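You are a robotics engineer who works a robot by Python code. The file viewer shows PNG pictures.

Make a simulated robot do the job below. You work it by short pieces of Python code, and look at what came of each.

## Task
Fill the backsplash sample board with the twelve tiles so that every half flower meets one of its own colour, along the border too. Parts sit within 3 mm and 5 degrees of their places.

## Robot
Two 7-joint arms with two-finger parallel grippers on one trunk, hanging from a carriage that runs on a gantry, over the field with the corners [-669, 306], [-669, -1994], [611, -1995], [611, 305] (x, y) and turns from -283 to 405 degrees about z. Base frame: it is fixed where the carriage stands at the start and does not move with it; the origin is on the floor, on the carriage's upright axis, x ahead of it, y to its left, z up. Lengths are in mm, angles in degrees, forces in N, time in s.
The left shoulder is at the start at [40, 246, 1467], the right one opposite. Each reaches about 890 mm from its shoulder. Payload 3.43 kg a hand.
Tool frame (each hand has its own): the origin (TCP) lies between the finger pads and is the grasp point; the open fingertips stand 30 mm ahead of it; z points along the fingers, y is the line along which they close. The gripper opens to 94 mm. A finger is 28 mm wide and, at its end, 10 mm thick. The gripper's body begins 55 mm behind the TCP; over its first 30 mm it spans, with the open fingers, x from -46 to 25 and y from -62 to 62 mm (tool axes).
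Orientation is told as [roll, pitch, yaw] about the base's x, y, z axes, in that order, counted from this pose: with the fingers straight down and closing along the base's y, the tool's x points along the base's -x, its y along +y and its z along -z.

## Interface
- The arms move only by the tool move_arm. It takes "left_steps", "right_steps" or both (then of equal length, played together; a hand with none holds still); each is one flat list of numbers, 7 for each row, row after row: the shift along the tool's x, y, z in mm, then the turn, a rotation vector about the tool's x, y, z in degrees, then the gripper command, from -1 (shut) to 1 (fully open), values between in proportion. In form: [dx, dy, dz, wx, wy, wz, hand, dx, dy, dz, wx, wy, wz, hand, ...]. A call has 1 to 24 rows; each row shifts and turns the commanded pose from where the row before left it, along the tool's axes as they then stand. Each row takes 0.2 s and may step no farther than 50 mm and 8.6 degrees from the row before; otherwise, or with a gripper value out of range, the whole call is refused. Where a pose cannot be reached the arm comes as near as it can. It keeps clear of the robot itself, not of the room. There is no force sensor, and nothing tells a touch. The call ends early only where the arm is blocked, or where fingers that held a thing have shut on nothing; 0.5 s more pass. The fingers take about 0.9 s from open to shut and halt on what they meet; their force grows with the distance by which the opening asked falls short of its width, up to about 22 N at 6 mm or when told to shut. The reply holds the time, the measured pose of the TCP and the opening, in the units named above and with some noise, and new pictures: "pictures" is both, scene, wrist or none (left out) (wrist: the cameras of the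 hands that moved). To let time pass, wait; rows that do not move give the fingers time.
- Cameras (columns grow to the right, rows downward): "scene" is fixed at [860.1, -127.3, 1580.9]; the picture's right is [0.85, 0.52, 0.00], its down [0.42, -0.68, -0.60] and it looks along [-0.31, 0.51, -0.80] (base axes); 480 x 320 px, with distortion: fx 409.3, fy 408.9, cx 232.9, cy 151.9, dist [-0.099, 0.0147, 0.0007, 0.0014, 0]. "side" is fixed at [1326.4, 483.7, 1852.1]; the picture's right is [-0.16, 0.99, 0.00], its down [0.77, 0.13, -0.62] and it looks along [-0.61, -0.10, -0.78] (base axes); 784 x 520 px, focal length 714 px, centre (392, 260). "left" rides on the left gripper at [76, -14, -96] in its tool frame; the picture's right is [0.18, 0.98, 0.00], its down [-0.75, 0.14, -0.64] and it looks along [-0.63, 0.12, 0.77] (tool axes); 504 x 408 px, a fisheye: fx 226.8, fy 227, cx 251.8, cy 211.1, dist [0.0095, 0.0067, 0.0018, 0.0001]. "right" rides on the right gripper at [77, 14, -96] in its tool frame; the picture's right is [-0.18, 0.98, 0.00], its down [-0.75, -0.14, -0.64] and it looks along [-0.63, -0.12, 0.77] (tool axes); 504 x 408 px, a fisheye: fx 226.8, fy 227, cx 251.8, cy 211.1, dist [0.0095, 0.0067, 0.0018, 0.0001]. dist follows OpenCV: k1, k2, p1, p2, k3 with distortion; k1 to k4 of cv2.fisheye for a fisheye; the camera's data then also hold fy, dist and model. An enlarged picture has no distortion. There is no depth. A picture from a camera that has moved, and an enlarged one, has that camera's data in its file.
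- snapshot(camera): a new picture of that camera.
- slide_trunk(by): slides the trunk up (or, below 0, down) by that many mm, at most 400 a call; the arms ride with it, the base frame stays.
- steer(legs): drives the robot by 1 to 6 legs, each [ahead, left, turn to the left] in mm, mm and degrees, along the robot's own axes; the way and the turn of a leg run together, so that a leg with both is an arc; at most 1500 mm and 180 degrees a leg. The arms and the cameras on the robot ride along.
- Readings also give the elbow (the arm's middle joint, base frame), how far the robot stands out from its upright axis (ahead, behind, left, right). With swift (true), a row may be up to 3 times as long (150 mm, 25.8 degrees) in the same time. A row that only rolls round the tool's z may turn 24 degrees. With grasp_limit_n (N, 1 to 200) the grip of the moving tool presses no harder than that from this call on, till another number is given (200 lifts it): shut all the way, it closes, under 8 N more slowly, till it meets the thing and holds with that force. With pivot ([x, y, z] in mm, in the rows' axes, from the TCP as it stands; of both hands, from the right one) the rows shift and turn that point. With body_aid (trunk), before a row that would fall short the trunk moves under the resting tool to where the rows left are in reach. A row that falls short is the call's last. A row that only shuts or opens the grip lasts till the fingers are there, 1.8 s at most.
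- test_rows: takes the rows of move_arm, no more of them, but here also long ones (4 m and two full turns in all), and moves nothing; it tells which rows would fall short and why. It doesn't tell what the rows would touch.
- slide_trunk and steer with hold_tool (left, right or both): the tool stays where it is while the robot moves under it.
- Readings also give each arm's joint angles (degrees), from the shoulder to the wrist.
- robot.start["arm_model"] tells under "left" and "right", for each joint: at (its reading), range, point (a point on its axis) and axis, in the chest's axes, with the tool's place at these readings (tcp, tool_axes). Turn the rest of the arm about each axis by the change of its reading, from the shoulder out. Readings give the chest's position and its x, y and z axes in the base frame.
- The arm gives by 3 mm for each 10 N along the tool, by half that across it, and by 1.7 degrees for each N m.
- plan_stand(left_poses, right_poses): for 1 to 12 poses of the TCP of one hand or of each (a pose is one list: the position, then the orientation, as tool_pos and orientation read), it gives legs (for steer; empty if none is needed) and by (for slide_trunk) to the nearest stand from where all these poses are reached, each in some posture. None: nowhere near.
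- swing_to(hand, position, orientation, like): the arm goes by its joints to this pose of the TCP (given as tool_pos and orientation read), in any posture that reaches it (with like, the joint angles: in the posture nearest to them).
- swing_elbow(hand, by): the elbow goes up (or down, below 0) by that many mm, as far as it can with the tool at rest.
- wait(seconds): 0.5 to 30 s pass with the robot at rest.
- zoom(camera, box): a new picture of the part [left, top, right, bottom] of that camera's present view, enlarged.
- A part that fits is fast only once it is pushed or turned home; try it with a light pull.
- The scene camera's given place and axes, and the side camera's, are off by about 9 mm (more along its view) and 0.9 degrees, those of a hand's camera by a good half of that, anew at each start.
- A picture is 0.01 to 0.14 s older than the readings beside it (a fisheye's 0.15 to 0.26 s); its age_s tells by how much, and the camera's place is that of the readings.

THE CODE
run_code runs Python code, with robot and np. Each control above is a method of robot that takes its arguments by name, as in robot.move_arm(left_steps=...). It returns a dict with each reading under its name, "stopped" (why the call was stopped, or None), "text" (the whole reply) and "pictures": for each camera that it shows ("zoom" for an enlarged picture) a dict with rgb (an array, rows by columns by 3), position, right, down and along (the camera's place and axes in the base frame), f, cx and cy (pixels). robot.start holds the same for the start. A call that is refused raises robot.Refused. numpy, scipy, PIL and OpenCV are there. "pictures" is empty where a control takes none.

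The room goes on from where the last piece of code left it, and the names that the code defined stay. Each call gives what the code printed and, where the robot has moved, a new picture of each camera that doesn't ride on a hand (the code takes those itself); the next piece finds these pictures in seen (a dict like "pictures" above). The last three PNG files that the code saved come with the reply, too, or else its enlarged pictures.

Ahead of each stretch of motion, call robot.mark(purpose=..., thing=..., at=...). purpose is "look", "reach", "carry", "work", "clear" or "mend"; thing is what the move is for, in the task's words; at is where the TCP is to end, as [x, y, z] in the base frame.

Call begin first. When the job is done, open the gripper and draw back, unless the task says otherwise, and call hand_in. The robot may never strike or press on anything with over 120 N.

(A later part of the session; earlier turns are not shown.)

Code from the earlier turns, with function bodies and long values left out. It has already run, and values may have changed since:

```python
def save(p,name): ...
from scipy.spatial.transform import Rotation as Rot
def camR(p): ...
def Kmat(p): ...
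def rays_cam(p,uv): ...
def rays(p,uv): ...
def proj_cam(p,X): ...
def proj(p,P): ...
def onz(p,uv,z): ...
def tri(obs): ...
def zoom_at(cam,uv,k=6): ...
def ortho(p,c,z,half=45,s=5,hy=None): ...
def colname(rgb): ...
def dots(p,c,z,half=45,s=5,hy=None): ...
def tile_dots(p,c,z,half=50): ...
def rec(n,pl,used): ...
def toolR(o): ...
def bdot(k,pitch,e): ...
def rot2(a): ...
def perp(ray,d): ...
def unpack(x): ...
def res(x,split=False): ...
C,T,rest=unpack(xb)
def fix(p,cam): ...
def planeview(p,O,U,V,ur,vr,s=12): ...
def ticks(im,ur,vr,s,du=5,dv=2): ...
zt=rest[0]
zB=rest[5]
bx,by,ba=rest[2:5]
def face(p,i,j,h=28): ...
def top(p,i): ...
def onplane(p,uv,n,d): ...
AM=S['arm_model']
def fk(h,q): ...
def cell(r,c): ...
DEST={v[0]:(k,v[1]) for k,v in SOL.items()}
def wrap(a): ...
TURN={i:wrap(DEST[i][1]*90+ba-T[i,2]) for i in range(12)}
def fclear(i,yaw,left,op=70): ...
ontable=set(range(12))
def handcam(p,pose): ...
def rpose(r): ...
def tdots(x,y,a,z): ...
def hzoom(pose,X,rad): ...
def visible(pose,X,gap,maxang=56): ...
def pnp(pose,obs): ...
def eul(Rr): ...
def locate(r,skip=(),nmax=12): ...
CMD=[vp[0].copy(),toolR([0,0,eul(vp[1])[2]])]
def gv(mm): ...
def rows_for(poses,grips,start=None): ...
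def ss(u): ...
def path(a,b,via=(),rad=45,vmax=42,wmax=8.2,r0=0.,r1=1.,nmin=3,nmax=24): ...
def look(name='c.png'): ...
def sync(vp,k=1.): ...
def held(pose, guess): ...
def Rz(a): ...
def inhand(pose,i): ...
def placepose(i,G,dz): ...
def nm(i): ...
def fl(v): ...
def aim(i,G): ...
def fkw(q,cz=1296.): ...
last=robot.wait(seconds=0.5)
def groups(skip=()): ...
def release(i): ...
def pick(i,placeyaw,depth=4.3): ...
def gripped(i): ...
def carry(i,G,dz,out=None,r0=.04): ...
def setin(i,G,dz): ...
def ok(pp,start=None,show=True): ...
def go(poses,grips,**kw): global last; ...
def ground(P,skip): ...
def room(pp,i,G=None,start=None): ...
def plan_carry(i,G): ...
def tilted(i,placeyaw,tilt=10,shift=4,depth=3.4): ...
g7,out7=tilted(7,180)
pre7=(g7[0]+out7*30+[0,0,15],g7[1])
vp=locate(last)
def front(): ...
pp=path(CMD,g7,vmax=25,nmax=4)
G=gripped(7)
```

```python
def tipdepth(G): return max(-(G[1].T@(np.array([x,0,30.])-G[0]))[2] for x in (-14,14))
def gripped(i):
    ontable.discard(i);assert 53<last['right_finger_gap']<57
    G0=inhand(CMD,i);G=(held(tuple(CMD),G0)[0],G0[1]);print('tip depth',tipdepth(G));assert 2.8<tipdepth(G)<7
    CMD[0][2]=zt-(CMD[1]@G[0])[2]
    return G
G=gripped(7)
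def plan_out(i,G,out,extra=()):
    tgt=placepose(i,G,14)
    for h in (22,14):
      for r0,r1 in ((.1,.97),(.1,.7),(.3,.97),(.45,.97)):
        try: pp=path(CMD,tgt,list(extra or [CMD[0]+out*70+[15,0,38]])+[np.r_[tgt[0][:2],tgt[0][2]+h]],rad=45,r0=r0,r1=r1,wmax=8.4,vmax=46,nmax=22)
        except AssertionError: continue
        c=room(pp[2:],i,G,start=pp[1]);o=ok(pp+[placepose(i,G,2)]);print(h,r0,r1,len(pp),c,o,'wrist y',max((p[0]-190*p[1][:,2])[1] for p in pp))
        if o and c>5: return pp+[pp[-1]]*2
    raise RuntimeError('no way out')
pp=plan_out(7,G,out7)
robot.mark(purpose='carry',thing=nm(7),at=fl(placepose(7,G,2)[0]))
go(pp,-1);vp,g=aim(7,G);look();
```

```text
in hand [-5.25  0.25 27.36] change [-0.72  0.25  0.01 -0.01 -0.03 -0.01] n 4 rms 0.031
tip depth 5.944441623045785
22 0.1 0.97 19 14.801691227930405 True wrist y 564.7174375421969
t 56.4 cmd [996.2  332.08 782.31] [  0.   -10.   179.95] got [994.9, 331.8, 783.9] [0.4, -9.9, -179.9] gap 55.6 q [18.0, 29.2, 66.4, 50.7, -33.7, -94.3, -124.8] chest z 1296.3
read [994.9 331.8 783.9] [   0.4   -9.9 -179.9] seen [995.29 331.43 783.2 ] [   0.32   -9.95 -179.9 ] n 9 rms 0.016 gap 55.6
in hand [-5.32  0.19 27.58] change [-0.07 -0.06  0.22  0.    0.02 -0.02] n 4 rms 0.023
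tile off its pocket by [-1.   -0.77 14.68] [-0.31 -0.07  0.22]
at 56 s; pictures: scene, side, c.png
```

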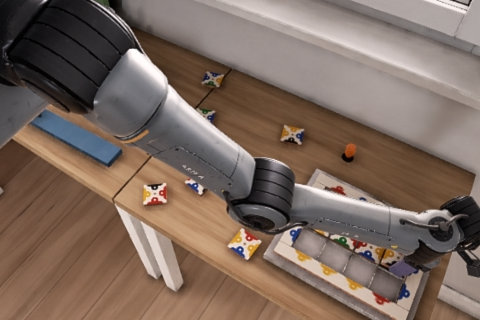

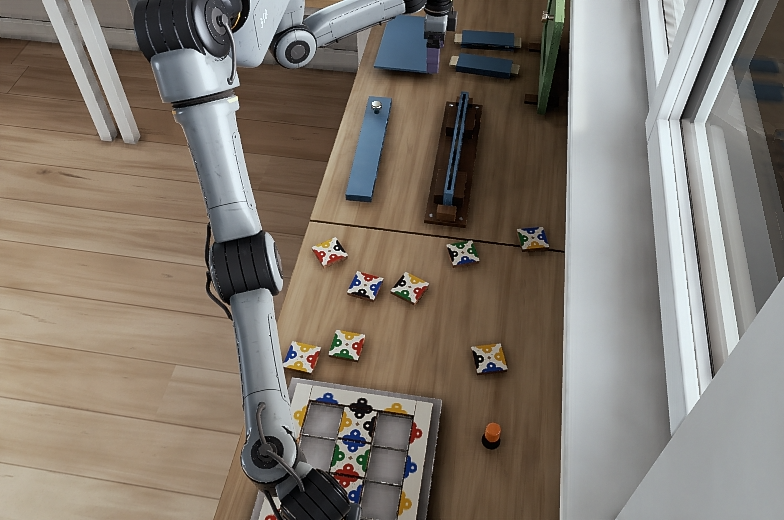

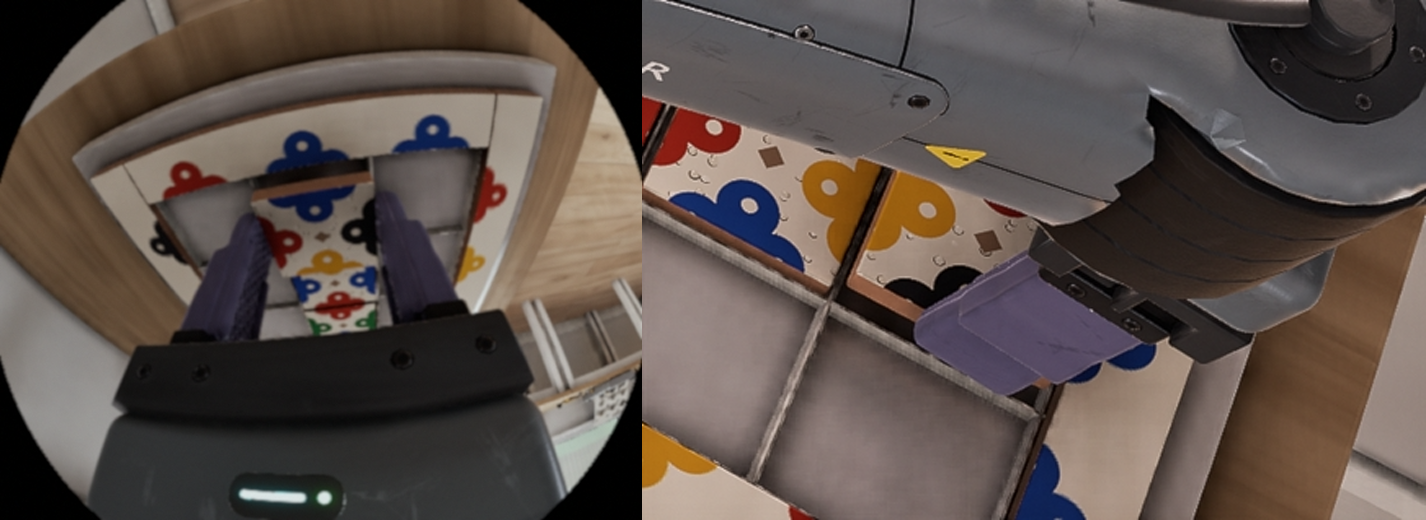

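```python
def pick(i,placeyaw,depth=4.2):
    yaw=placeyaw+ba-TURN[i];print('pick',i,'yaw',yaw,'finger room',fclear(i,yaw,ontable));assert fclear(i,yaw,ontable)>4
    tgt=(np.r_[T[i,:2],zt+30-depth],toolR([0,0,yaw]))
    for h0,h1 in ((808,798),(802,786),(798,775)):
        for r0,r1 in ((.04,.93),(.3,.95),(.04,.6),(.5,.96)):
            try: pp=path(CMD,tgt,[np.r_[CMD[0][:2],h0],np.r_[T[i,:2],h1]],rad=45,r0=r0,r1=r1,vmax=45,nmax=23)
            except AssertionError: continue
            c=room(pp,i);c2=room(pp,None)
            if c>7 and c2>3 and ok(pp,show=False):
                print('reach',h0,h1,r0,r1,len(pp),round(c,1),round(c2,1));robot.mark(purpose='reach',thing=nm(i),at=fl(tgt[0]))
                go(pp+[pp[-1]],[gv(70)]*len(pp)+[-1]);return gripped(i)
    raise RuntimeError('no reach')
def carry(i,G,dz):
    pp=plan_carry(i,G);robot.mark(purpose='carry',thing=nm(i),at=fl(placepose(i,G,dz)[0]));go(pp,-1)
setin(7,G,2.1);release(7);G=pick(11,90);look();
```

```text
read [994.9 331.8 783.9] [   0.4   -9.9 -179.9] seen [995.29 331.43 783.2 ] [   0.32   -9.95 -179.9 ] n 9 rms 0.016 gap 55.6
in hand [-5.32  0.19 27.58] change [-0.07 -0.06  0.22 -0.    0.02 -0.02] n 4 rms 0.023
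tile off its pocket by [-1.   -0.77 14.68] [-0.31 -0.07  0.22]
t 57.6 cmd [996.31 332.02 770.61] [  0.   -10.   179.93] got [997.1, 331.4, 771.0] [-0.1, -10.1, 179.8] gap 55.6 q [17.8, 30.5, 65.4, 46.9, -32.6, -91.1, -125.1] chest z 1296.3
t 58.4 cmd [996.31 332.02 770.61] [  0.   -10.   179.93] got [997.1, 331.3, 771.0] [-0.2, -10.1, 179.8] gap 70.3 q [17.8, 30.5, 65.4, 47.0, -32.6, -91.1, -125.1] chest z 1296.3
read [997.1 331.3 771. ] [ -0.2 -10.1 179.8] seen [996.85 332.3  770.31] [ -0.1  -10.09 179.65] n 8 rms 0.024 gap 70.3
in hand [-5.08  0.19 29.5 ] change [ 0.4  -0.38  0.04  0.02 -0.03  0.32] n 4 rms 0.023
== tile 7 lies off its pocket by [ 0.39  0.38 -0.11] [-0.04  0.03 -0.32]
pick 11 yaw 197.0234539126794 finger room 86.30157849696762
reach 808 798 0.04 0.93 14 17.3 17.3
t 62.7 cmd [626.91 541.62 745.03] [   0.      0.   -162.98] got [628.3, 541.8, 742.7] [0.0, 0.3, -162.9] gap 55.4 q [17.3, 6.2, 13.0, 68.8, -28.2, -86.5, -92.8] chest z 1295.8
in hand [-1.78  0.14 24.44] change [-1.78  0.14 -1.36 -0.03 -0.5   0.01] n 4 rms 0.025
tip depth 5.556664827595538
at 63 s; pictures: scene, side, c.png
```

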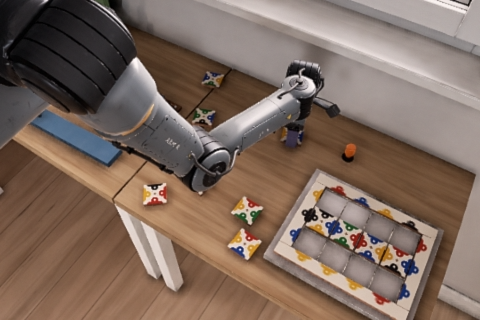

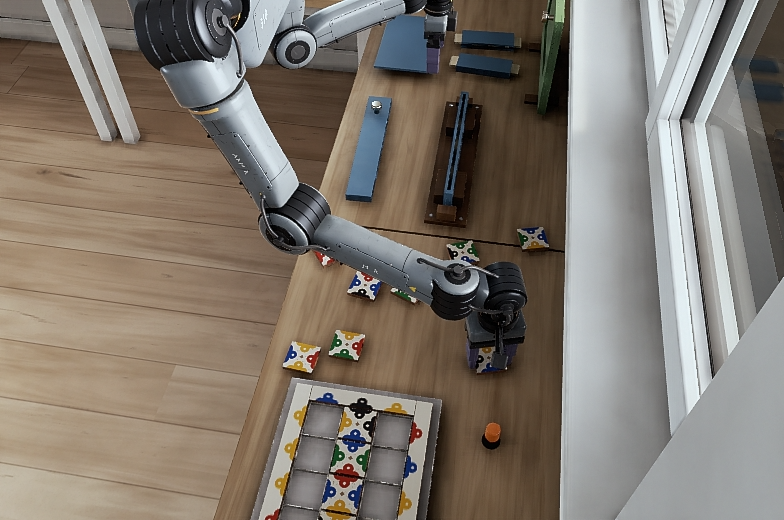

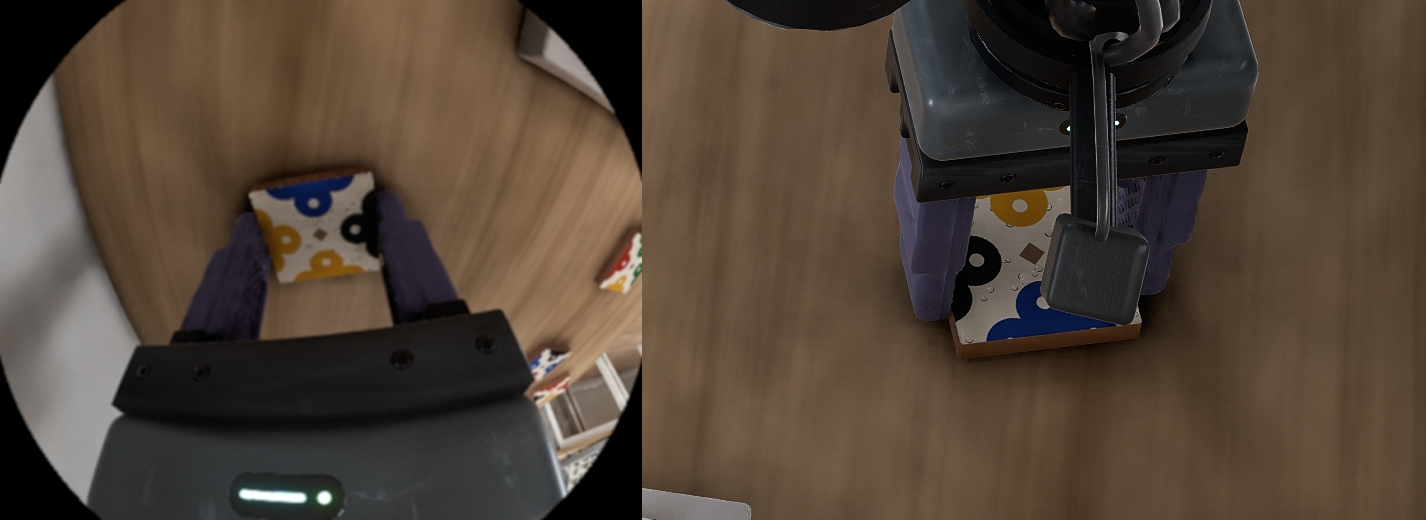

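```python
def sync(vp,k=1.):
    CMD[0]=vp[0].copy();CMD[1]=Rot.from_rotvec(.5*k*Rot.from_matrix(vp[1]@CMD[1].T).as_rotvec()).as_matrix()@CMD[1]
dz=max(.8,tipdepth(G)-3.6);carry(11,G,dz);setin(11,G,dz);release(11);G=pick(6,90,4.1);look();
```

```text
carry 11 22 22 0.04 0.97 17 room 16.8
t 66.6 cmd [926.48 390.11 780.72] [ 0.    0.   89.95] got [926.9, 389.4, 783.8] [0.1, -0.1, 90.1] gap 55.4 q [13.3, 15.6, 48.4, 72.0, 2.9, -92.4, -52.9] chest z 1295.8
read [926.9 389.4 783.8] [ 0.1 -0.1 90.1] seen [926.88 388.28 782.58] [ 0.1  -0.08 90.2 ] n 19 rms 0.034 gap 55.4
in hand [-1.73  0.2  24.36] change [ 0.05  0.06 -0.09 -0.07 -0.34  0.03] n 4 rms 0.018
tile off its pocket by [ 0.3  -1.85 15.95] [0.41 0.17 0.21]
t 67.9 cmd [926.53 390.16 768.59] [ 0.    0.   89.98] got [926.2, 391.9, 767.0] [0.0, 0.1, 90.2] gap 55.4 q [13.6, 15.7, 48.1, 69.2, 2.9, -90.0, -52.6] chest z 1295.7
t 68.6 cmd [926.53 390.16 768.59] [ 0.    0.   89.98] got [927.2, 392.0, 768.5] [0.0, 0.1, 90.2] gap 70.3 q [13.7, 15.9, 47.9, 69.0, 3.0, -89.9, -52.5] chest z 1295.7
read [927.2 392.  768.5] [ 0.   0.1 90.2] seen [926.97 391.54 767.83] [-0.08  0.02 90.07] n 19 rms 0.030 gap 70.3
in hand [-0.88  0.69 25.63] change [-0.52  0.02  0.08  0.06 -0.11 -0.01] n 4 rms 0.019
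== tile 11 lies off its pocket by [-0.02  0.52 -0.08] [ 0.11 -0.05  0.01]
pick 6 yaw 67.04349883392936 finger room 32.71527608489476
reach 808 798 0.04 0.93 15 21.7 21.7
t 75.9 cmd [490.72 374.03 745.13] [ 0.    0.   67.04] got [489.1, 376.5, 745.2] [-0.2, -0.1, 67.0] gap 55.2 q [38.8, 41.3, -74.8, 97.4, -71.2, -38.8, 157.8] chest z 1296.2
in hand [ 1.28  0.13 25.07] change [ 1.28  0.13 -0.83 -0.22 -0.01  0.04] n 4 rms 0.022
tip depth 4.926805544882016
at 76 s; pictures: scene, side, c.png
```

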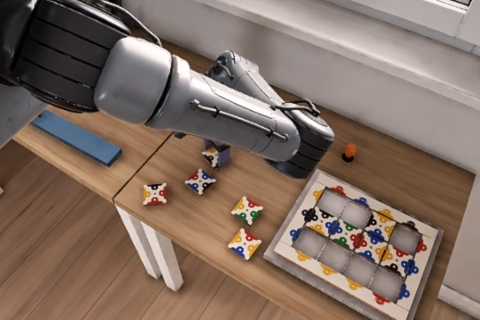

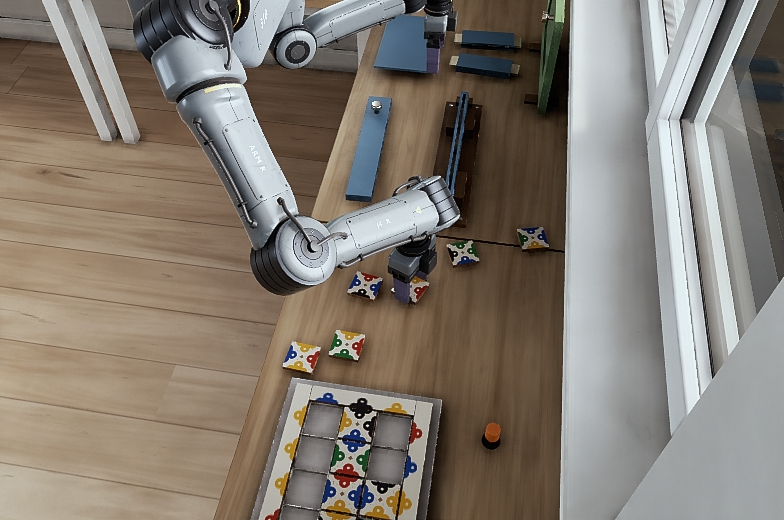

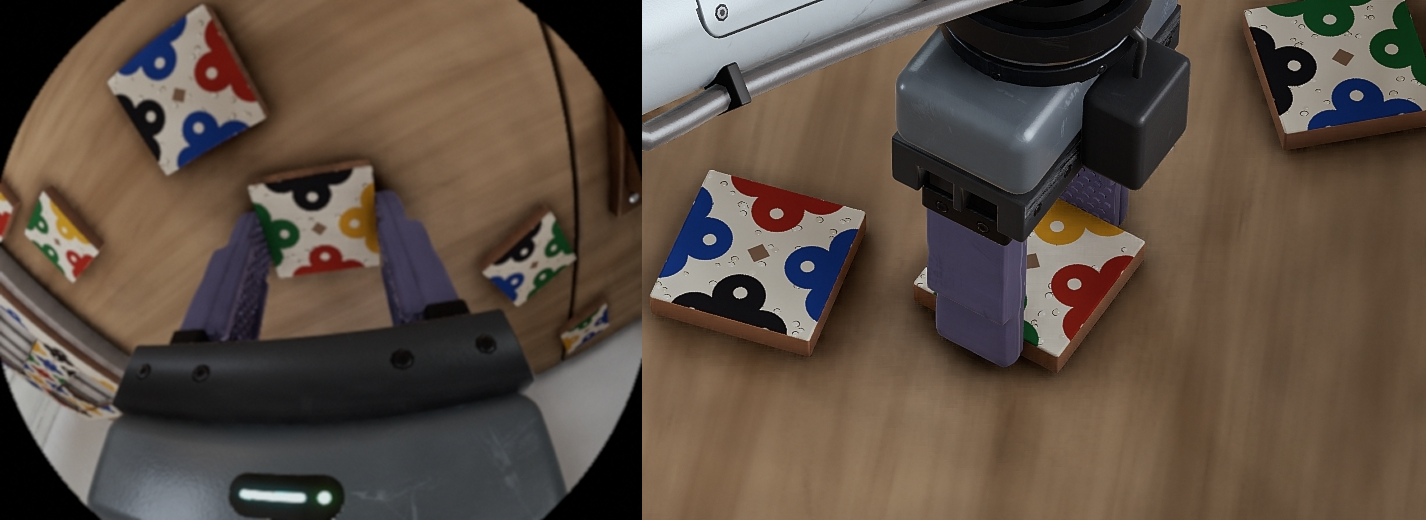

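```python
dz=tipdepth(G)+1.3
robot.mark(purpose='carry',thing=nm(6),at=fl(placepose(6,G,dz)[0]))
last=robot.slide_trunk(by=30);CMD[0][2]+=30;print(last['right_tool_pos'],last['right_finger_gap'],last['right_joint angles'],last['chest position'],last['stopped'])
def plan_carry(i,G):
    tgt=placepose(i,G,14)
    for h0,h1 in ((14,18),(10,16),(8,12)):
        for r0,r1 in ((.04,.97),(.04,.7),(.04,.45),(.3,.97),(.5,.97)):
            try: pp=path(CMD,tgt,[np.r_[CMD[0][:2],tgt[0][2]+h0],np.r_[tgt[0][:2],tgt[0][2]+h1]],rad=45,r0=r0,r1=r1,wmax=8.4,vmax=46,nmax=22)
            except AssertionError: continue
            c=room(pp,i,G)
            if c>5 and ok(pp): print('carry',i,h0,h1,r0,r1,len(pp),'room',round(c,1));return pp+[pp[-1]]*2
    raise RuntimeError('no carry')
carry(6,G,dz);vp,g=aim(6,G);look();
```

```text
[488.7, 375.9, 773.8] 55.2 [39.0, 41.3, -75.3, 97.4, -71.0, -38.6, 157.9] [289.7, 21.3, 1326.1] None
carry 6 14 18 0.04 0.97 11 room 13.4
t 79.9 cmd [806.46 393.27 781.35] [ 0.    0.   89.95] got [804.0, 395.9, 783.9] [-0.2, -0.1, 89.7] gap 55.2 q [38.5, 69.2, -73.5, 80.2, -54.9, -10.7, 95.7] chest z 1326.0
read [804.  395.9 783.9] [-0.2 -0.1 89.7] seen [806.13 394.72 783.53] [-0.07 -0.14 89.7 ] n 22 rms 0.032 gap 55.2
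in hand [ 1.41  0.2  24.83] change [ 0.12  0.07 -0.24 -0.31  0.05  0.01] n 4 rms 0.020
tile off its pocket by [-0.37  1.38 16.42] [ 0.09  0.23 -0.27]
at 80 s; pictures: scene, side, c.png
```

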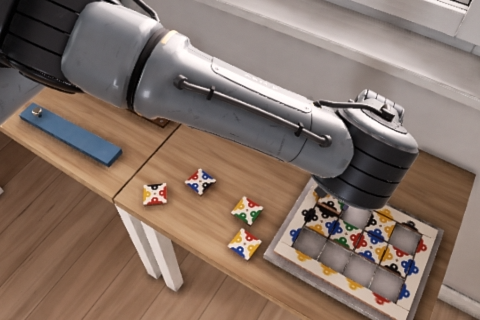

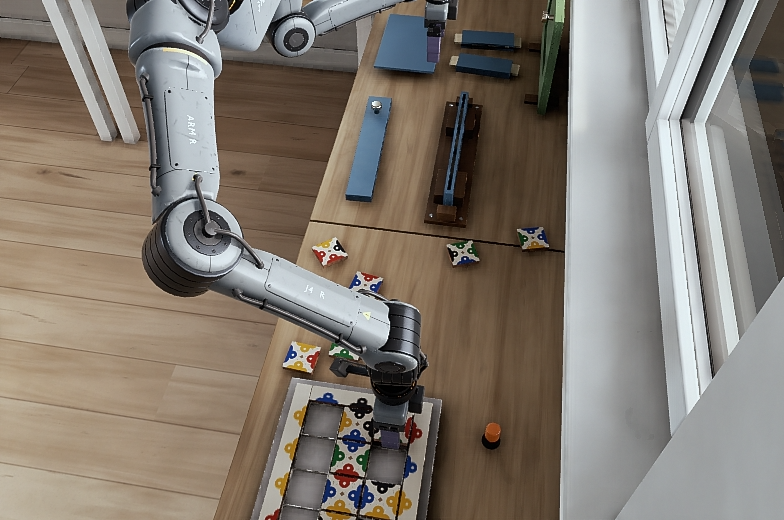

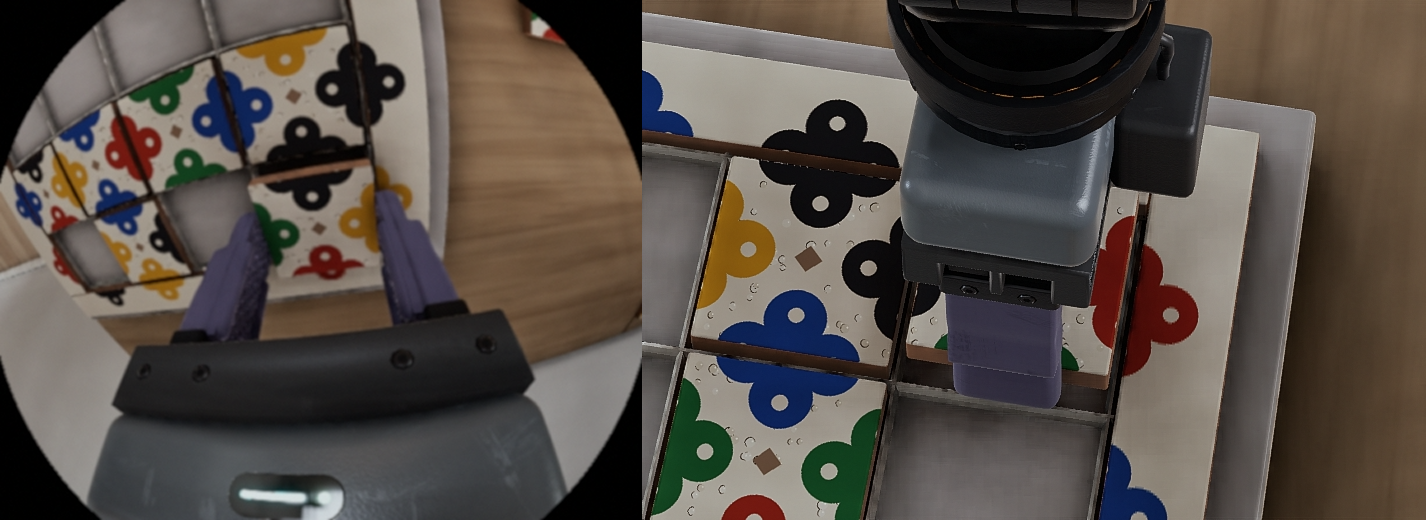

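```python
def setin2(i,G,gapz=1.0):
    vp,g=aim(i,G);sync(vp,.5)
    w=Rot.from_matrix(G[1].T@g[1]).as_rotvec();assert np.degrees(abs(w)).max()<1.5 and abs(g[0]-G[0]).max()<1
    G=(g[0],G[1]@Rot.from_rotvec(w*[0,0,1]).as_matrix());dz=tipdepth(G)+gapz;tgt=placepose(i,G,dz);assert np.linalg.norm((tgt[0]-CMD[0])[:2])<4.5
    a=(CMD[0].copy(),CMD[1].copy())
    pp=[(np.r_[a[0][:2]+(tgt[0]-a[0])[:2]*u,a[0][2]+(tgt[0]-a[0])[2]*v],tgt[1]) for u,v in ((.9,.2),(1,.65),(1,.95),(1,1),(1,1))]
    go(pp,-1);vp,g=aim(i,G);d=vp[0]+vp[1]@g[0]-np.r_[cell(*DEST[i][0]),zB+dz];print('miss',d)
    assert abs(d[:2]).max()<1.1 and d[2]<1.5
setin2(6,G);release(6);look();
```

```text
read [804.  395.9 783.9] [-0.2 -0.1 89.7] seen [806.13 394.71 783.53] [-0.08 -0.14 89.7 ] n 22 rms 0.032 gap 55.2
in hand [ 1.41  0.2  24.83] change [ 0.12  0.07 -0.24 -0.3   0.06  0.02] n 4 rms 0.020
tile off its pocket by [-0.37  1.38 16.42] [ 0.09  0.23 -0.27]
t 80.9 cmd [806.53 393.4  773.27] [ 0.    0.   89.97] got [804.0, 395.0, 773.8] [-0.1, -0.1, 90.2] gap 55.2 q [37.8, 68.2, -73.9, 78.7, -53.7, -10.6, 94.5] chest z 1326.0
read [804.  395.  773.8] [-0.1 -0.1 90.2] seen [806.24 393.1  773.14] [-0.09 -0.12 90.19] n 23 rms 0.039 gap 55.2
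in hand [ 1.38  0.16 24.92] change [-0.03 -0.03  0.09 -0.26  0.02  0.01] n 4 rms 0.021
tile off its pocket by [-0.22 -0.22  5.94] [0.11 0.17 0.21]
miss [-0.22 -0.22 -0.23]
t 82.1 cmd [806.53 393.4  773.27] [ 0.    0.   89.97] got [803.9, 395.0, 773.8] [-0.1, -0.1, 90.2] gap 70.6 q [37.8, 68.2, -73.9, 78.7, -53.7, -10.6, 94.5] chest z 1326.0
read [803.9 395.  773.8] [-0.1 -0.1 90.2] seen [806.14 393.13 772.86] [-0.1  -0.14 90.19] n 23 rms 0.031 gap 70.6
in hand [ 1.42 -0.04 30.68] change [ 0.21  0.09  0.09  0.07 -0.11 -0.17] n 4 rms 0.023
== tile 6 lies off its pocket by [-0.09 -0.21 -0.09] [ 0.11 -0.07  0.17]
at 82 s; pictures: scene, side, c.png
```

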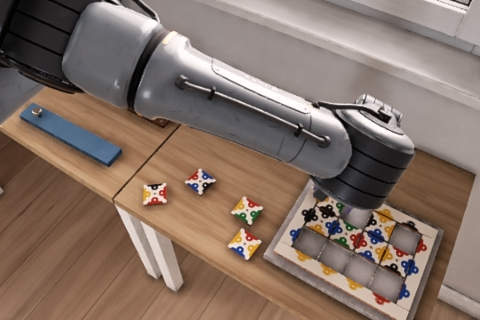

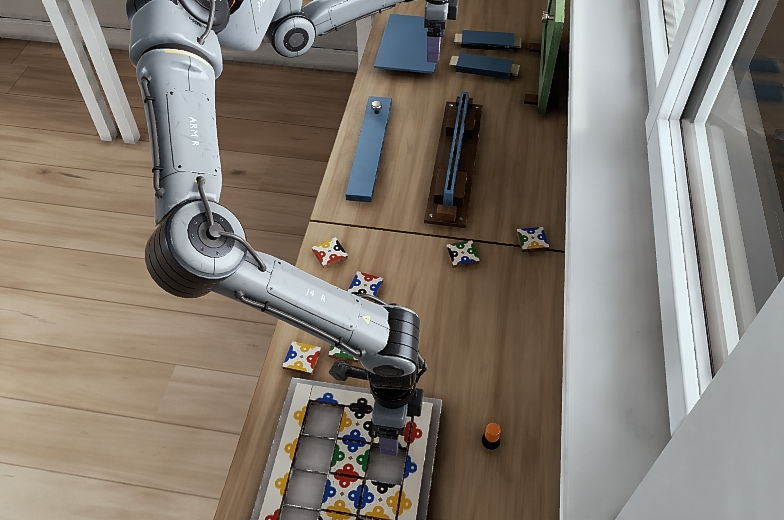

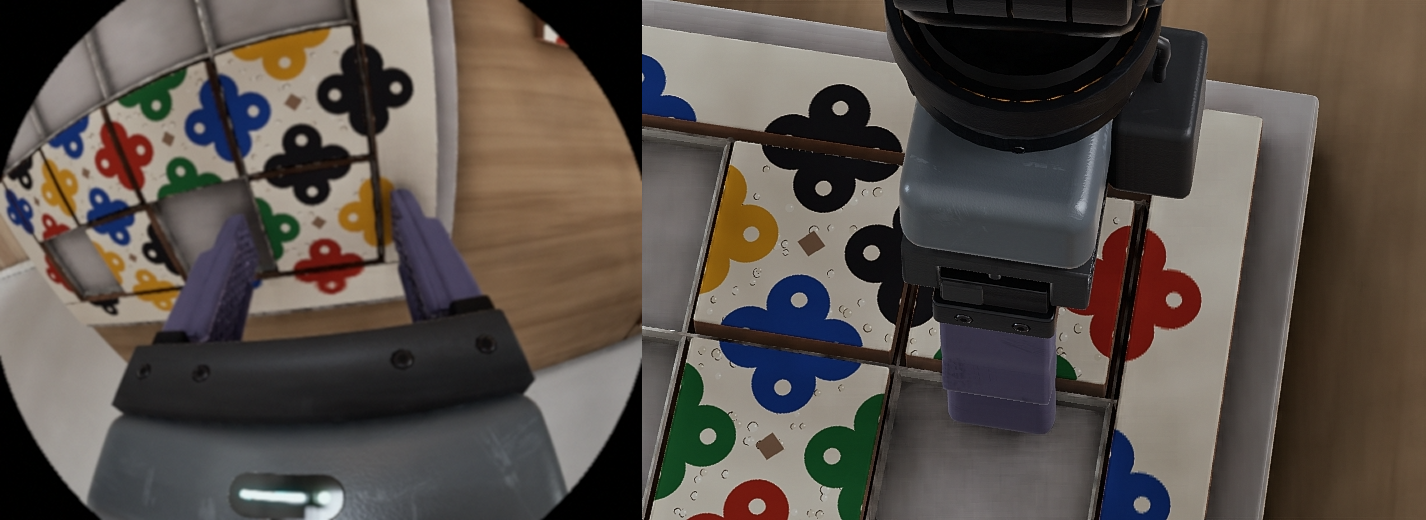

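```python
CZ=1326.;RB=Rz(90.42);PB=np.array([290.2,21,CZ]);LIM=np.array(AM['right']['range'])
def jac(q):
    t,Rr,pts,axs=fk('right',q);return t,Rr,np.r_[np.cross(axs,t-pts).T/300,axs.T],pts
def ik(q,pose,n=12):
    q=np.array(q,float);tt=RB.T@(pose[0]-PB);Rt=RB.T@pose[1]
    for _ in range(n):
        t,Rr,J,pts=jac(q);e=np.r_[(tt-t)/300,Rot.from_matrix(Rt@Rr.T).as_rotvec()]
        if np.linalg.norm(e)<1e-4: break
        q+=np.degrees(J.T@np.linalg.solve(J@J.T+1e-4*np.eye(6),e))
    return q,(jac(q)[3]@RB.T+PB)
def sim(q,a,b):
    for p in path(a,b,[np.r_[a[0][:2],800],np.r_[b[0][:2],798]],nmax=40): q,pts=ik(q,p)
    return q,pts
def P_(xy,z,yaw): return np.r_[xy,z],toolR([0,0,yaw])
print('check',sim([38.8,41.3,-74.8,97.4,-71.2,-38.8,157.8],P_(T[6,:2],775,67),P_(cell(2,0),773,90))[0])
g3,out3=tilted(3,0)
q=np.array(last['right_joint angles']);cur=tuple(CMD)
for i,py in ((2,180),(0,90),(9,180),(8,90),(5,180),(3,0)):
    a=P_(T[i,:2],745,py-TURN[i]) if i!=3 else g3;q,pts=sim(q,cur,a);print(i,'pick',q.round(),'elbow',pts[3].round(),'j5',pts[4].round());qa=q
    cur=placepose(i,inhand(a,i),5);q,pts=sim(q,a,cur);print(i,'place',q.round(),'elbow',pts[3].round())
for sg in (1,-1):
    q=qa.copy();prev=None
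    for n in range(40):
        v=np.linalg.svd(jac(q)[2])[2][-1];v=v*np.sign(v[6])*sg if prev is None else v*np.sign(v@prev);prev=v;q,pts=ik(q+v*5,g3)
        if n%6==5: print(sg,q.round(),pts[3].round(),pts[4].round())
```

```text
check [ 37.96  68.32 -74.12  78.8  -53.66 -10.46  94.76]
2 pick [ 49.  18. -82.  67. -67. -33. 108.] elbow [ 610.  316. 1111.] j5 [ 419.  495. 1001.]
2 place [ 49.  69. -90.  70. -49.  -0.   1.] elbow [ 841.  178. 1227.]
0 pick [ 32.  38. -94. 112. -61. -56. 111.] elbow [ 721.  213. 1083.] j5 [459. 253. 979.]
0 place [ 48.  57. -84.  27. -55.  15.  65.] elbow [ 802.  222. 1186.]
9 pick [ 25.  67. -77. 106. -46. -33. 116.] elbow [ 835.  141. 1183.] j5 [ 680.  295. 1001.]
9 place [ 29.  84. -82.  89. -37.  -5.   3.] elbow [ 869.  102. 1269.]
8 pick [ 22.  77. -87. 112. -30. -32.  21.] elbow [ 858.  108. 1226.] j5 [ 720.  213. 1001.]
8 place [ 26.  83. -79.  98. -38. -13.  99.] elbow [ 868.  103. 1262.]
5 pick [ 30.  48. -79. 106. -60. -45. 142.] elbow [ 764.  196. 1112.] j5 [541. 324. 990.]
5 place [ 32.  80. -84.  64. -38.  12. -10.] elbow [ 864.  116. 1250.]
3 pick [ 53.  -3. -72.  27. -50. -31.  85.] elbow [ 488.  337. 1131.] j5 [377. 563. 998.]
3 place [ -3.  81. -45.  85. -41. -15. 177.] elbow [ 867.   84. 1252.]
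1 [ 58.  -5. -93.  26. -51. -15. 100.] [ 475.  346. 1148.] [ 357.  564. 1007.]
1 [  63.   -6. -113.   29.  -48.   -2.  116.] [ 469.  354. 1162.] [ 340.  556. 1010.]
1 [  68.   -8. -132.   34.  -41.    9.  133.] [ 465.  362. 1180.] [ 332.  544. 1007.]
1 [  72.  -11. -151.   40.  -29.   16.  151.] [ 455.  368. 1200.] [ 333.  534. 1003.]
1 [  76.  -16. -168.   44.  -16.   21.  169.] [ 436.  369. 1215.] [ 340.  528. 1000.]
1 [  76.  -21. -186.   45.   -0.   22.  187.] [ 414.  362. 1221.] [349. 528. 998.]
-1 [ 46.  -2. -54.  32. -45. -45.  69.] [ 500.  320. 1106.] [392. 553. 984.]
-1 [ 39.  -2. -38.  38. -34. -56.  51.] [ 501.  295. 1079.] [396. 535. 968.]
-1 [ 33.  -5. -28.  43. -19. -63.  30.] [ 488.  269. 1059.] [386. 514. 956.]
-1 [ 29. -10. -20.  45.  -1. -66.   8.] [ 466.  251. 1052.] [365. 498. 952.]
-1 [ 29. -15. -13.  43.  17. -64. -13.] [ 438.  246. 1057.] [339. 492. 954.]
-1 [ 31. -22.  -2.  39.  33. -58. -34.] [ 410.  253. 1074.] [316. 498. 964.]
at 82 s; pictures: none, as the robot has not moved
```

```python
G=pick(2,180,4.0);carry(2,G,tipdepth(G)+1);setin2(2,G);release(2);look('a.png')
G=pick(0,90,4.0);look();
```

```text
pick 2 yaw 111.3803809194325 finger room 99
reach 808 798 0.04 0.93 14 16.7 16.7
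t 86.4 cmd [386.03 467.95 745.23] [  0.     0.   111.38] got [384.0, 468.7, 743.8] [-0.2, 0.1, 111.3] gap 55.7 q [48.5, 17.8, -81.3, 66.5, -67.0, -33.2, 107.9] chest z 1326.5
in hand [ 1.96  0.22 24.74] change [ 1.96  0.22 -1.26 -0.45 -0.12 -0.01] n 4 rms 0.018
tip depth 5.26079567827162
carry 2 14 18 0.04 0.97 15 room 14.0
t 89.9 cmd [864.38 392.16 781.01] [  0.     0.   179.95] got [863.9, 392.0, 783.0] [0.0, 0.1, 179.7] gap 55.6 q [48.3, 70.5, -87.7, 72.1, -50.5, -1.7, 1.4] chest z 1325.8
read [863.9 392.  783. ] [  0.    0.1 179.7] seen [863.36 392.58 783.66] [ -0.06  -0.02 179.77] n 17 rms 0.024 gap 55.6
in hand [ 1.95  0.24 24.74] change [-0.01  0.02 -0.   -0.47 -0.24 -0.01] n 4 rms 0.018
tile off its pocket by [-1.03  0.42 16.65] [-0.41  0.26 -0.18]
t 91.0 cmd [864.38 392.18 773.27] [  0.     0.   179.95] got [863.2, 393.3, 772.1] [-0.1, -0.1, 179.8] gap 55.6 q [49.6, 69.2, -91.2, 70.2, -48.4, -0.4, 1.7] chest z 1326.3
read [863.2 393.3 772.1] [ -0.1  -0.1 179.8] seen [863.85 392.05 772.74] [ -0.08   0.04 179.7 ] n 18 rms 0.033 gap 55.6
in hand [ 1.96  0.21 24.78] change [ 0.01 -0.03  0.04 -0.44 -0.17 -0.01] n 4 rms 0.021
tile off its pocket by [-0.52 -0.08  5.69] [-0.36  0.14 -0.23]
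miss [-0.52 -0.08 -0.58]
t 91.8 cmd [864.38 392.18 773.27] [  0.     0.   179.95] got [865.2, 393.6, 772.3] [-0.1, -0.1, 179.8] gap 70.6 q [49.6, 69.1, -91.2, 70.0, -48.4, -0.3, 1.6] chest z 1326.2
read [865.2 393.6 772.3] [ -0.1  -0.1 179.8] seen [865.03 392.68 772.61] [ -0.14  -0.07 179.79] n 17 rms 0.038 gap 70.6
in hand [ 1.89  0.54 30.3 ] change [ 0.55 -0.27 -0.03 -0.1  -0.07  0.15] n 4 rms 0.020
== tile 2 lies off its pocket by [0.55 0.27 0.03] [-0.1   0.07 -0.15]
pick 0 yaw 128.47003847391355 finger room 30.0433534971179
reach 808 798 0.04 0.93 15 17.4 17.4
t 96.3 cmd [426.22 197.31 745.23] [  0.     0.   128.47] got [424.4, 196.3, 744.0] [0.0, 0.4, 128.7] gap 55.7 q [32.5, 37.8, -94.9, 111.5, -61.2, -55.6, 112.4] chest z 1325.8
in hand [ 0.13  0.14 24.83] change [ 0.13  0.14 -1.17 -0.03 -0.41  0.05] n 4 rms 0.025
tip depth 5.170238487904694
at 96 s; pictures: scene, side, a.png, c.png
```

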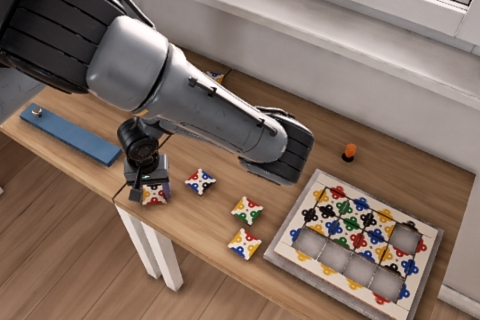

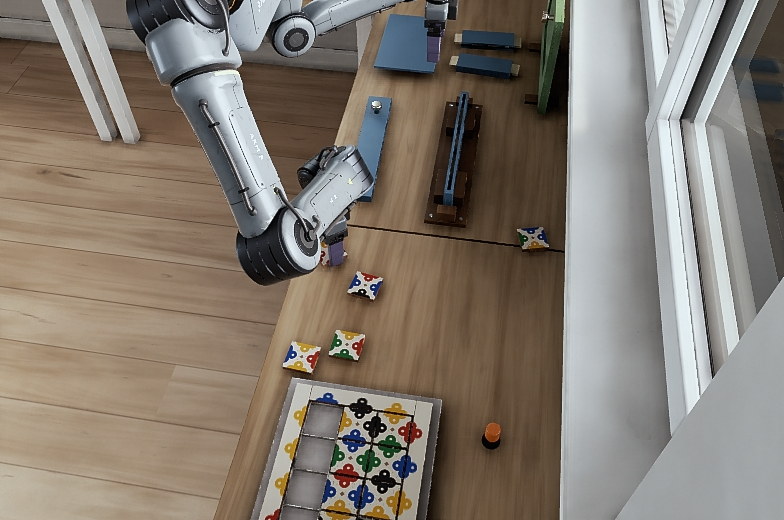

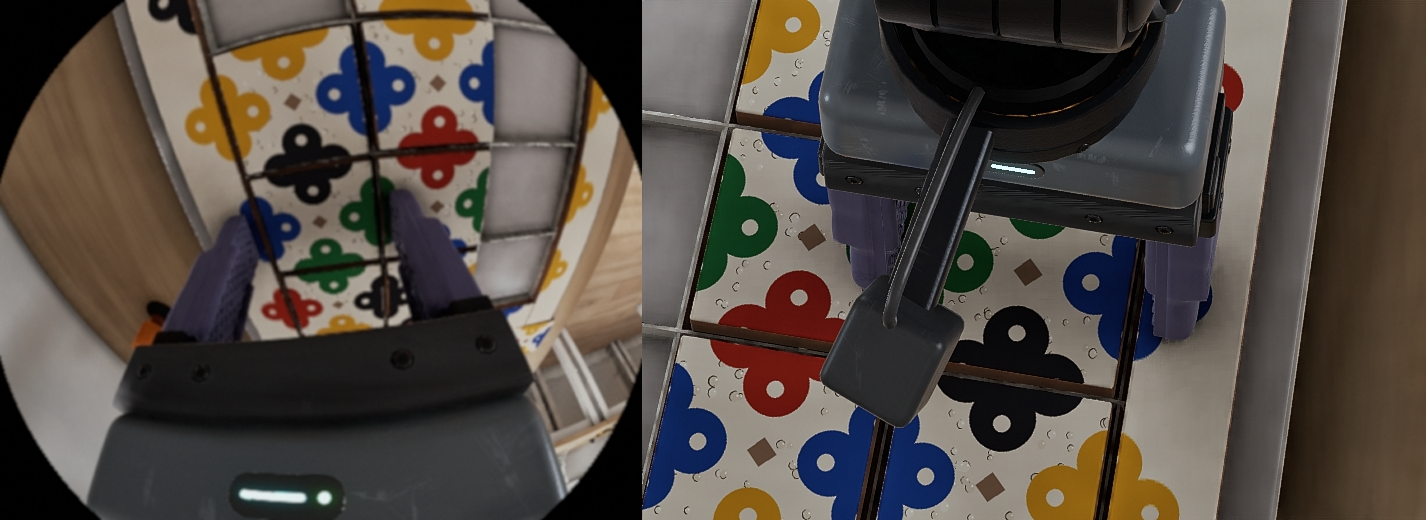

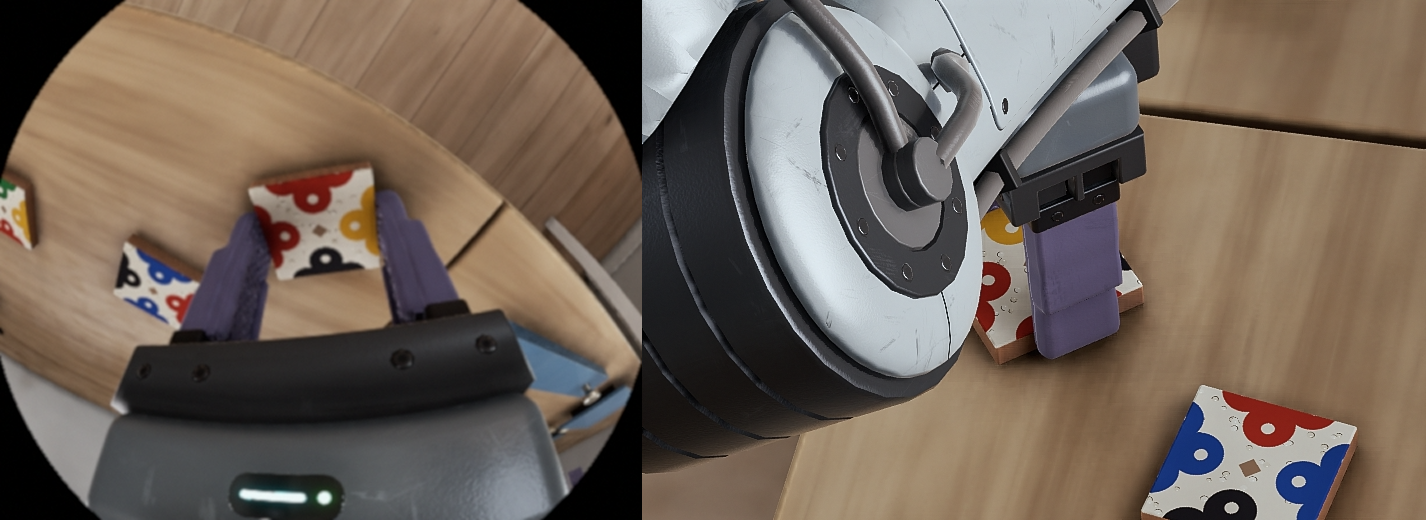

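```python
carry(0,G,tipdepth(G)+1.2);setin2(0,G,1.2);release(0);look('a.png')
G=pick(9,180,3.6);look();
```

```text
carry 0 14 18 0.04 0.97 17 room 14.4
t 100.4 cmd [986.47 391.97 781.1 ] [ 0.    0.   89.95] got [985.7, 391.5, 782.9] [0.0, 0.0, 90.1] gap 55.4 q [47.8, 60.0, -83.9, 32.7, -55.2, 13.8, 66.1] chest z 1326.2
read [985.7 391.5 782.9] [ 0.   0.  90.1] seen [986.45 391.06 782.1 ] [-0.11 -0.16 90.22] n 22 rms 0.040 gap 55.4
in hand [ 0.28  0.19 24.77] change [ 0.14  0.05 -0.06 -0.14 -0.36  0.06] n 4 rms 0.018
tile off its pocket by [-0.02 -0.99 15.06] [0.51 0.03 0.2 ]
t 101.5 cmd [986.52 392.12 773.47] [ 0.    0.   90.02] got [985.7, 392.7, 773.1] [0.0, 0.0, 90.1] gap 55.4 q [47.7, 57.3, -85.3, 28.2, -54.5, 15.8, 65.2] chest z 1326.2
read [985.7 392.7 773.1] [ 0.   0.  90.1] seen [986.25 391.94 773.36] [-0.07 -0.14 90.16] n 22 rms 0.041 gap 55.4
in hand [ 0.26  0.18 24.8 ] change [-0.02 -0.01  0.03 -0.21 -0.4  -0.03] n 4 rms 0.017
tile off its pocket by [-0.23 -0.1   6.29] [0.55 0.14 0.18]
miss [-0.23 -0.1  -0.14]
t 102.7 cmd [986.52 392.12 773.47] [ 0.    0.   90.02] got [984.7, 392.9, 772.6] [0.0, 0.0, 90.1] gap 70.5 q [47.8, 57.2, -85.3, 28.1, -54.6, 15.7, 65.2] chest z 1326.2
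read [984.7 392.9 772.6] [ 0.   0.  90.1] seen [985.75 392.66 772.77] [-0.11 -0.15 90.17] n 22 rms 0.043 gap 70.5
in hand [ 0.43 -0.52 30.73] change [-0.47  0.    0.23  0.1  -0.15 -0.23] n 4 rms 0.020
== tile 0 lies off its pocket by [-0.    0.47 -0.23] [ 0.15 -0.1   0.23]
pick 9 yaw 87.23087487863003 finger room 32.35221341026691
reach 808 798 0.04 0.93 13 19.4 19.4
t 107.0 cmd [641.05 278.35 745.63] [ 0.    0.   87.23] got [640.9, 277.5, 744.6] [-0.3, 0.2, 86.8] gap 55.8 q [31.3, 66.9, -84.6, 106.3, -44.5, -32.0, 118.2] chest z 1326.4
in hand [ 0.04  0.19 25.27] change [ 0.04  0.19 -1.13 -0.37 -0.2  -0.12] n 4 rms 0.023
tip depth 4.731209645225298
at 107 s; pictures: scene, side, a.png, c.png
```

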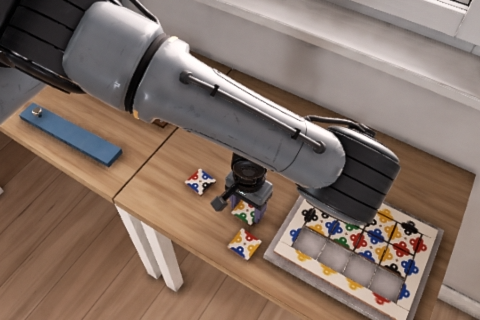

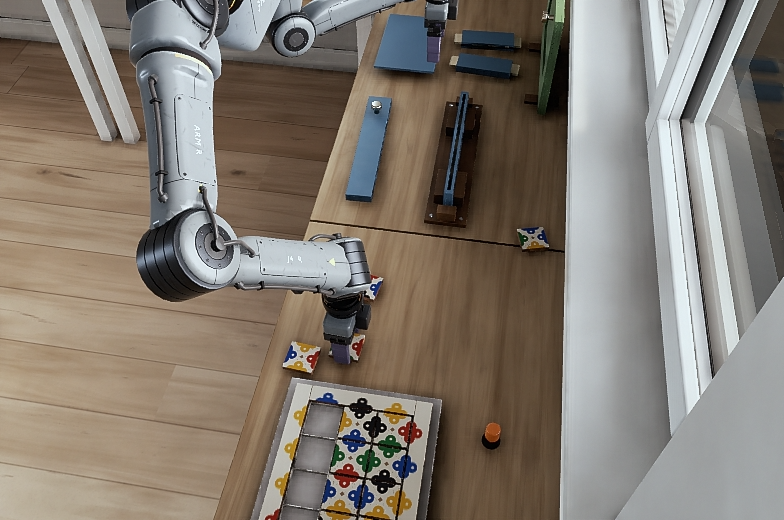

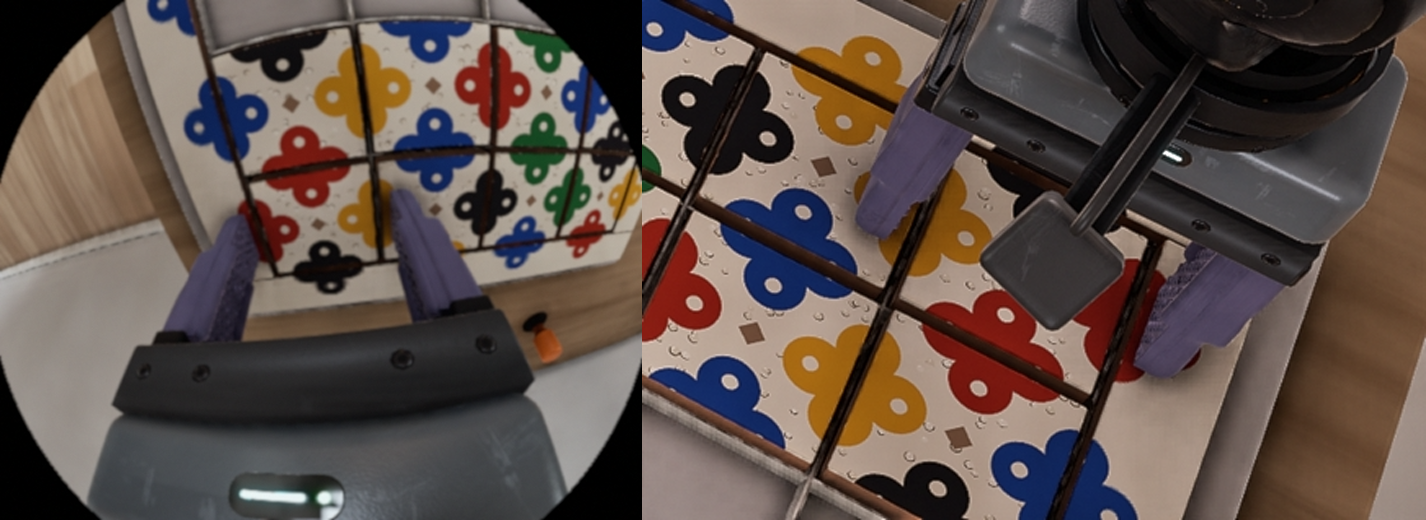

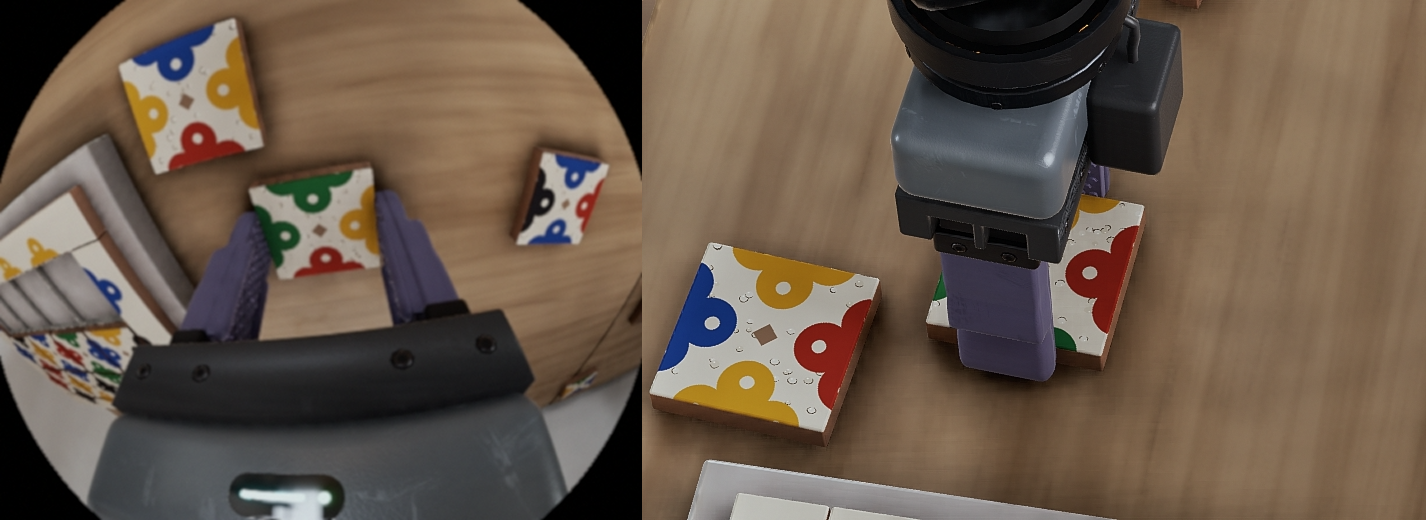

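```python
carry(9,G,tipdepth(G)+1.2);setin2(9,G,1.2);release(9);look('a.png')
G=pick(8,90,3.7);carry(8,G,tipdepth(G)+1.2);setin2(8,G,1.2);release(8);look('b.png')
G=pick(5,180,3.6);look();
```

```text
carry 9 14 18 0.04 0.97 15 room 15.1
t 110.5 cmd [866.19 272.13 781.54] [  0.     0.   179.95] got [867.0, 272.7, 784.3] [0.0, 0.4, 180.0] gap 55.8 q [32.3, 85.4, -85.0, 91.0, -37.4, -4.9, 3.6] chest z 1326.5
read [867.  272.7 784.3] [  0.    0.4 180. ] seen [866.91 271.48 784.31] [ -0.1    0.15 179.96] n 22 rms 0.045 gap 55.8
in hand [ 0.08  0.21 25.25] change [ 0.03  0.02 -0.02 -0.45 -0.24 -0.11] n 4 rms 0.028
tile off its pocket by [ 0.81 -0.62 16.78] [-0.34  0.09  0.12]
t 111.6 cmd [866.16 272.15 773.47] [  0.     0.   179.84] got [863.6, 273.3, 773.1] [0.1, 0.4, 180.0] gap 55.8 q [31.7, 83.7, -85.3, 89.2, -36.6, -5.0, 3.4] chest z 1326.4
read [863.6 273.3 773.1] [  0.1   0.4 180. ] seen [865.24 272.82 772.62] [ -0.07   0.18 179.88] n 22 rms 0.040 gap 55.8
in hand [ 0.05  0.2  25.27] change [-0.03 -0.01  0.02 -0.46 -0.28 -0.  ] n 4 rms 0.027
tile off its pocket by [-0.87  0.71  5.08] [-0.39  0.1   0.04]
miss [-0.87  0.71 -0.87]
t 112.4 cmd [866.16 272.15 773.47] [  0.     0.   179.84] got [864.1, 273.5, 773.0] [0.0, -0.1, 179.9] gap 70.5 q [31.8, 83.6, -85.2, 88.9, -36.8, -4.5, 3.2] chest z 1326.5
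read [864.1 273.5 773. ] [  0.   -0.1 179.9] seen [865.79 273.06 772.8 ] [  0.05  -0.08 179.86] n 20 rms 0.046 gap 70.5
in hand [ 0.38  1.34 30.58] change [-0.12  0.25  0.05 -0.08 -0.08 -0.18] n 4 rms 0.024
== tile 9 lies off its pocket by [-0.12 -0.25 -0.05] [-0.08  0.08  0.18]
pick 8 yaw 175.24850950386 finger room 34.226916899350385
reach 808 798 0.04 0.93 9 16.4 16.4
t 115.6 cmd [680.3  201.7  745.53] [  0.     0.   175.25] got [678.0, 201.7, 745.7] [0.1, 0.3, 175.2] gap 55.9 q [28.2, 76.6, -94.0, 112.0, -29.2, -31.6, 22.4] chest z 1325.7
in hand [ 0.09  0.19 26.19] change [ 0.09  0.19 -0.11  0.05 -0.37 -0.  ] n 4 rms 0.020
tip depth 3.812214431482583
carry 8 14 18 0.04 0.97 14 room 15.6
t 118.9 cmd [806.43 272.08 782.46] [ 0.    0.   89.95] got [808.0, 273.1, 784.2] [-0.3, 0.0, 89.8] gap 55.3 q [30.5, 83.9, -82.7, 99.2, -38.9, -12.6, 99.5] chest z 1325.7
read [808.  273.1 784.2] [-0.3  0.  89.8] seen [807.61 272.44 783.2 ] [-0.21  0.01 89.76] n 19 rms 0.043 gap 55.3
in hand [ 0.1   0.18 26.28] change [ 0.01 -0.01  0.09  0.1  -0.22  0.01] n 4 rms 0.019
tile off its pocket by [ 1.29  0.35 14.64] [ 0.21 -0.3  -0.2 ]
t 120.0 cmd [806.41 272.08 773.47] [ 0.    0.   89.96] got [803.8, 271.6, 773.1] [-0.2, 0.1, 89.9] gap 55.3 q [29.9, 82.6, -83.1, 98.0, -37.9, -12.9, 99.2] chest z 1325.7
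read [803.8 271.6 773.1] [-0.2  0.1 89.9] seen [805.05 271.07 773.94] [-0.24  0.06 89.88] n 16 rms 0.029 gap 55.3
in hand [ 0.07  0.17 26.32] change [-0.03 -0.01  0.04  0.09 -0.21 -0.  ] n 4 rms 0.018
tile off its pocket by [-1.24 -1.01  5.35] [ 0.15 -0.34 -0.08]
miss [-1.24 -1.01  0.43]
Traceback (most recent call last):
  File "code36", line 3, in <module>
    G=pick(8,90,3.7);carry(8,G,tipdepth(G)+1.2);setin2(8,G,1.2);release(8);look('b.png')
                                                ~~~~~~^^^^^^^^^
  File "code32", line 9, in setin2
    assert abs(d[:2]).max()<1.1 and d[2]<1.5
           ^^^^^^^^^^^^^^^^^^^^^^^^^^^^^^^^^
AssertionError
at 120 s; pictures: scene, side, a.png
```

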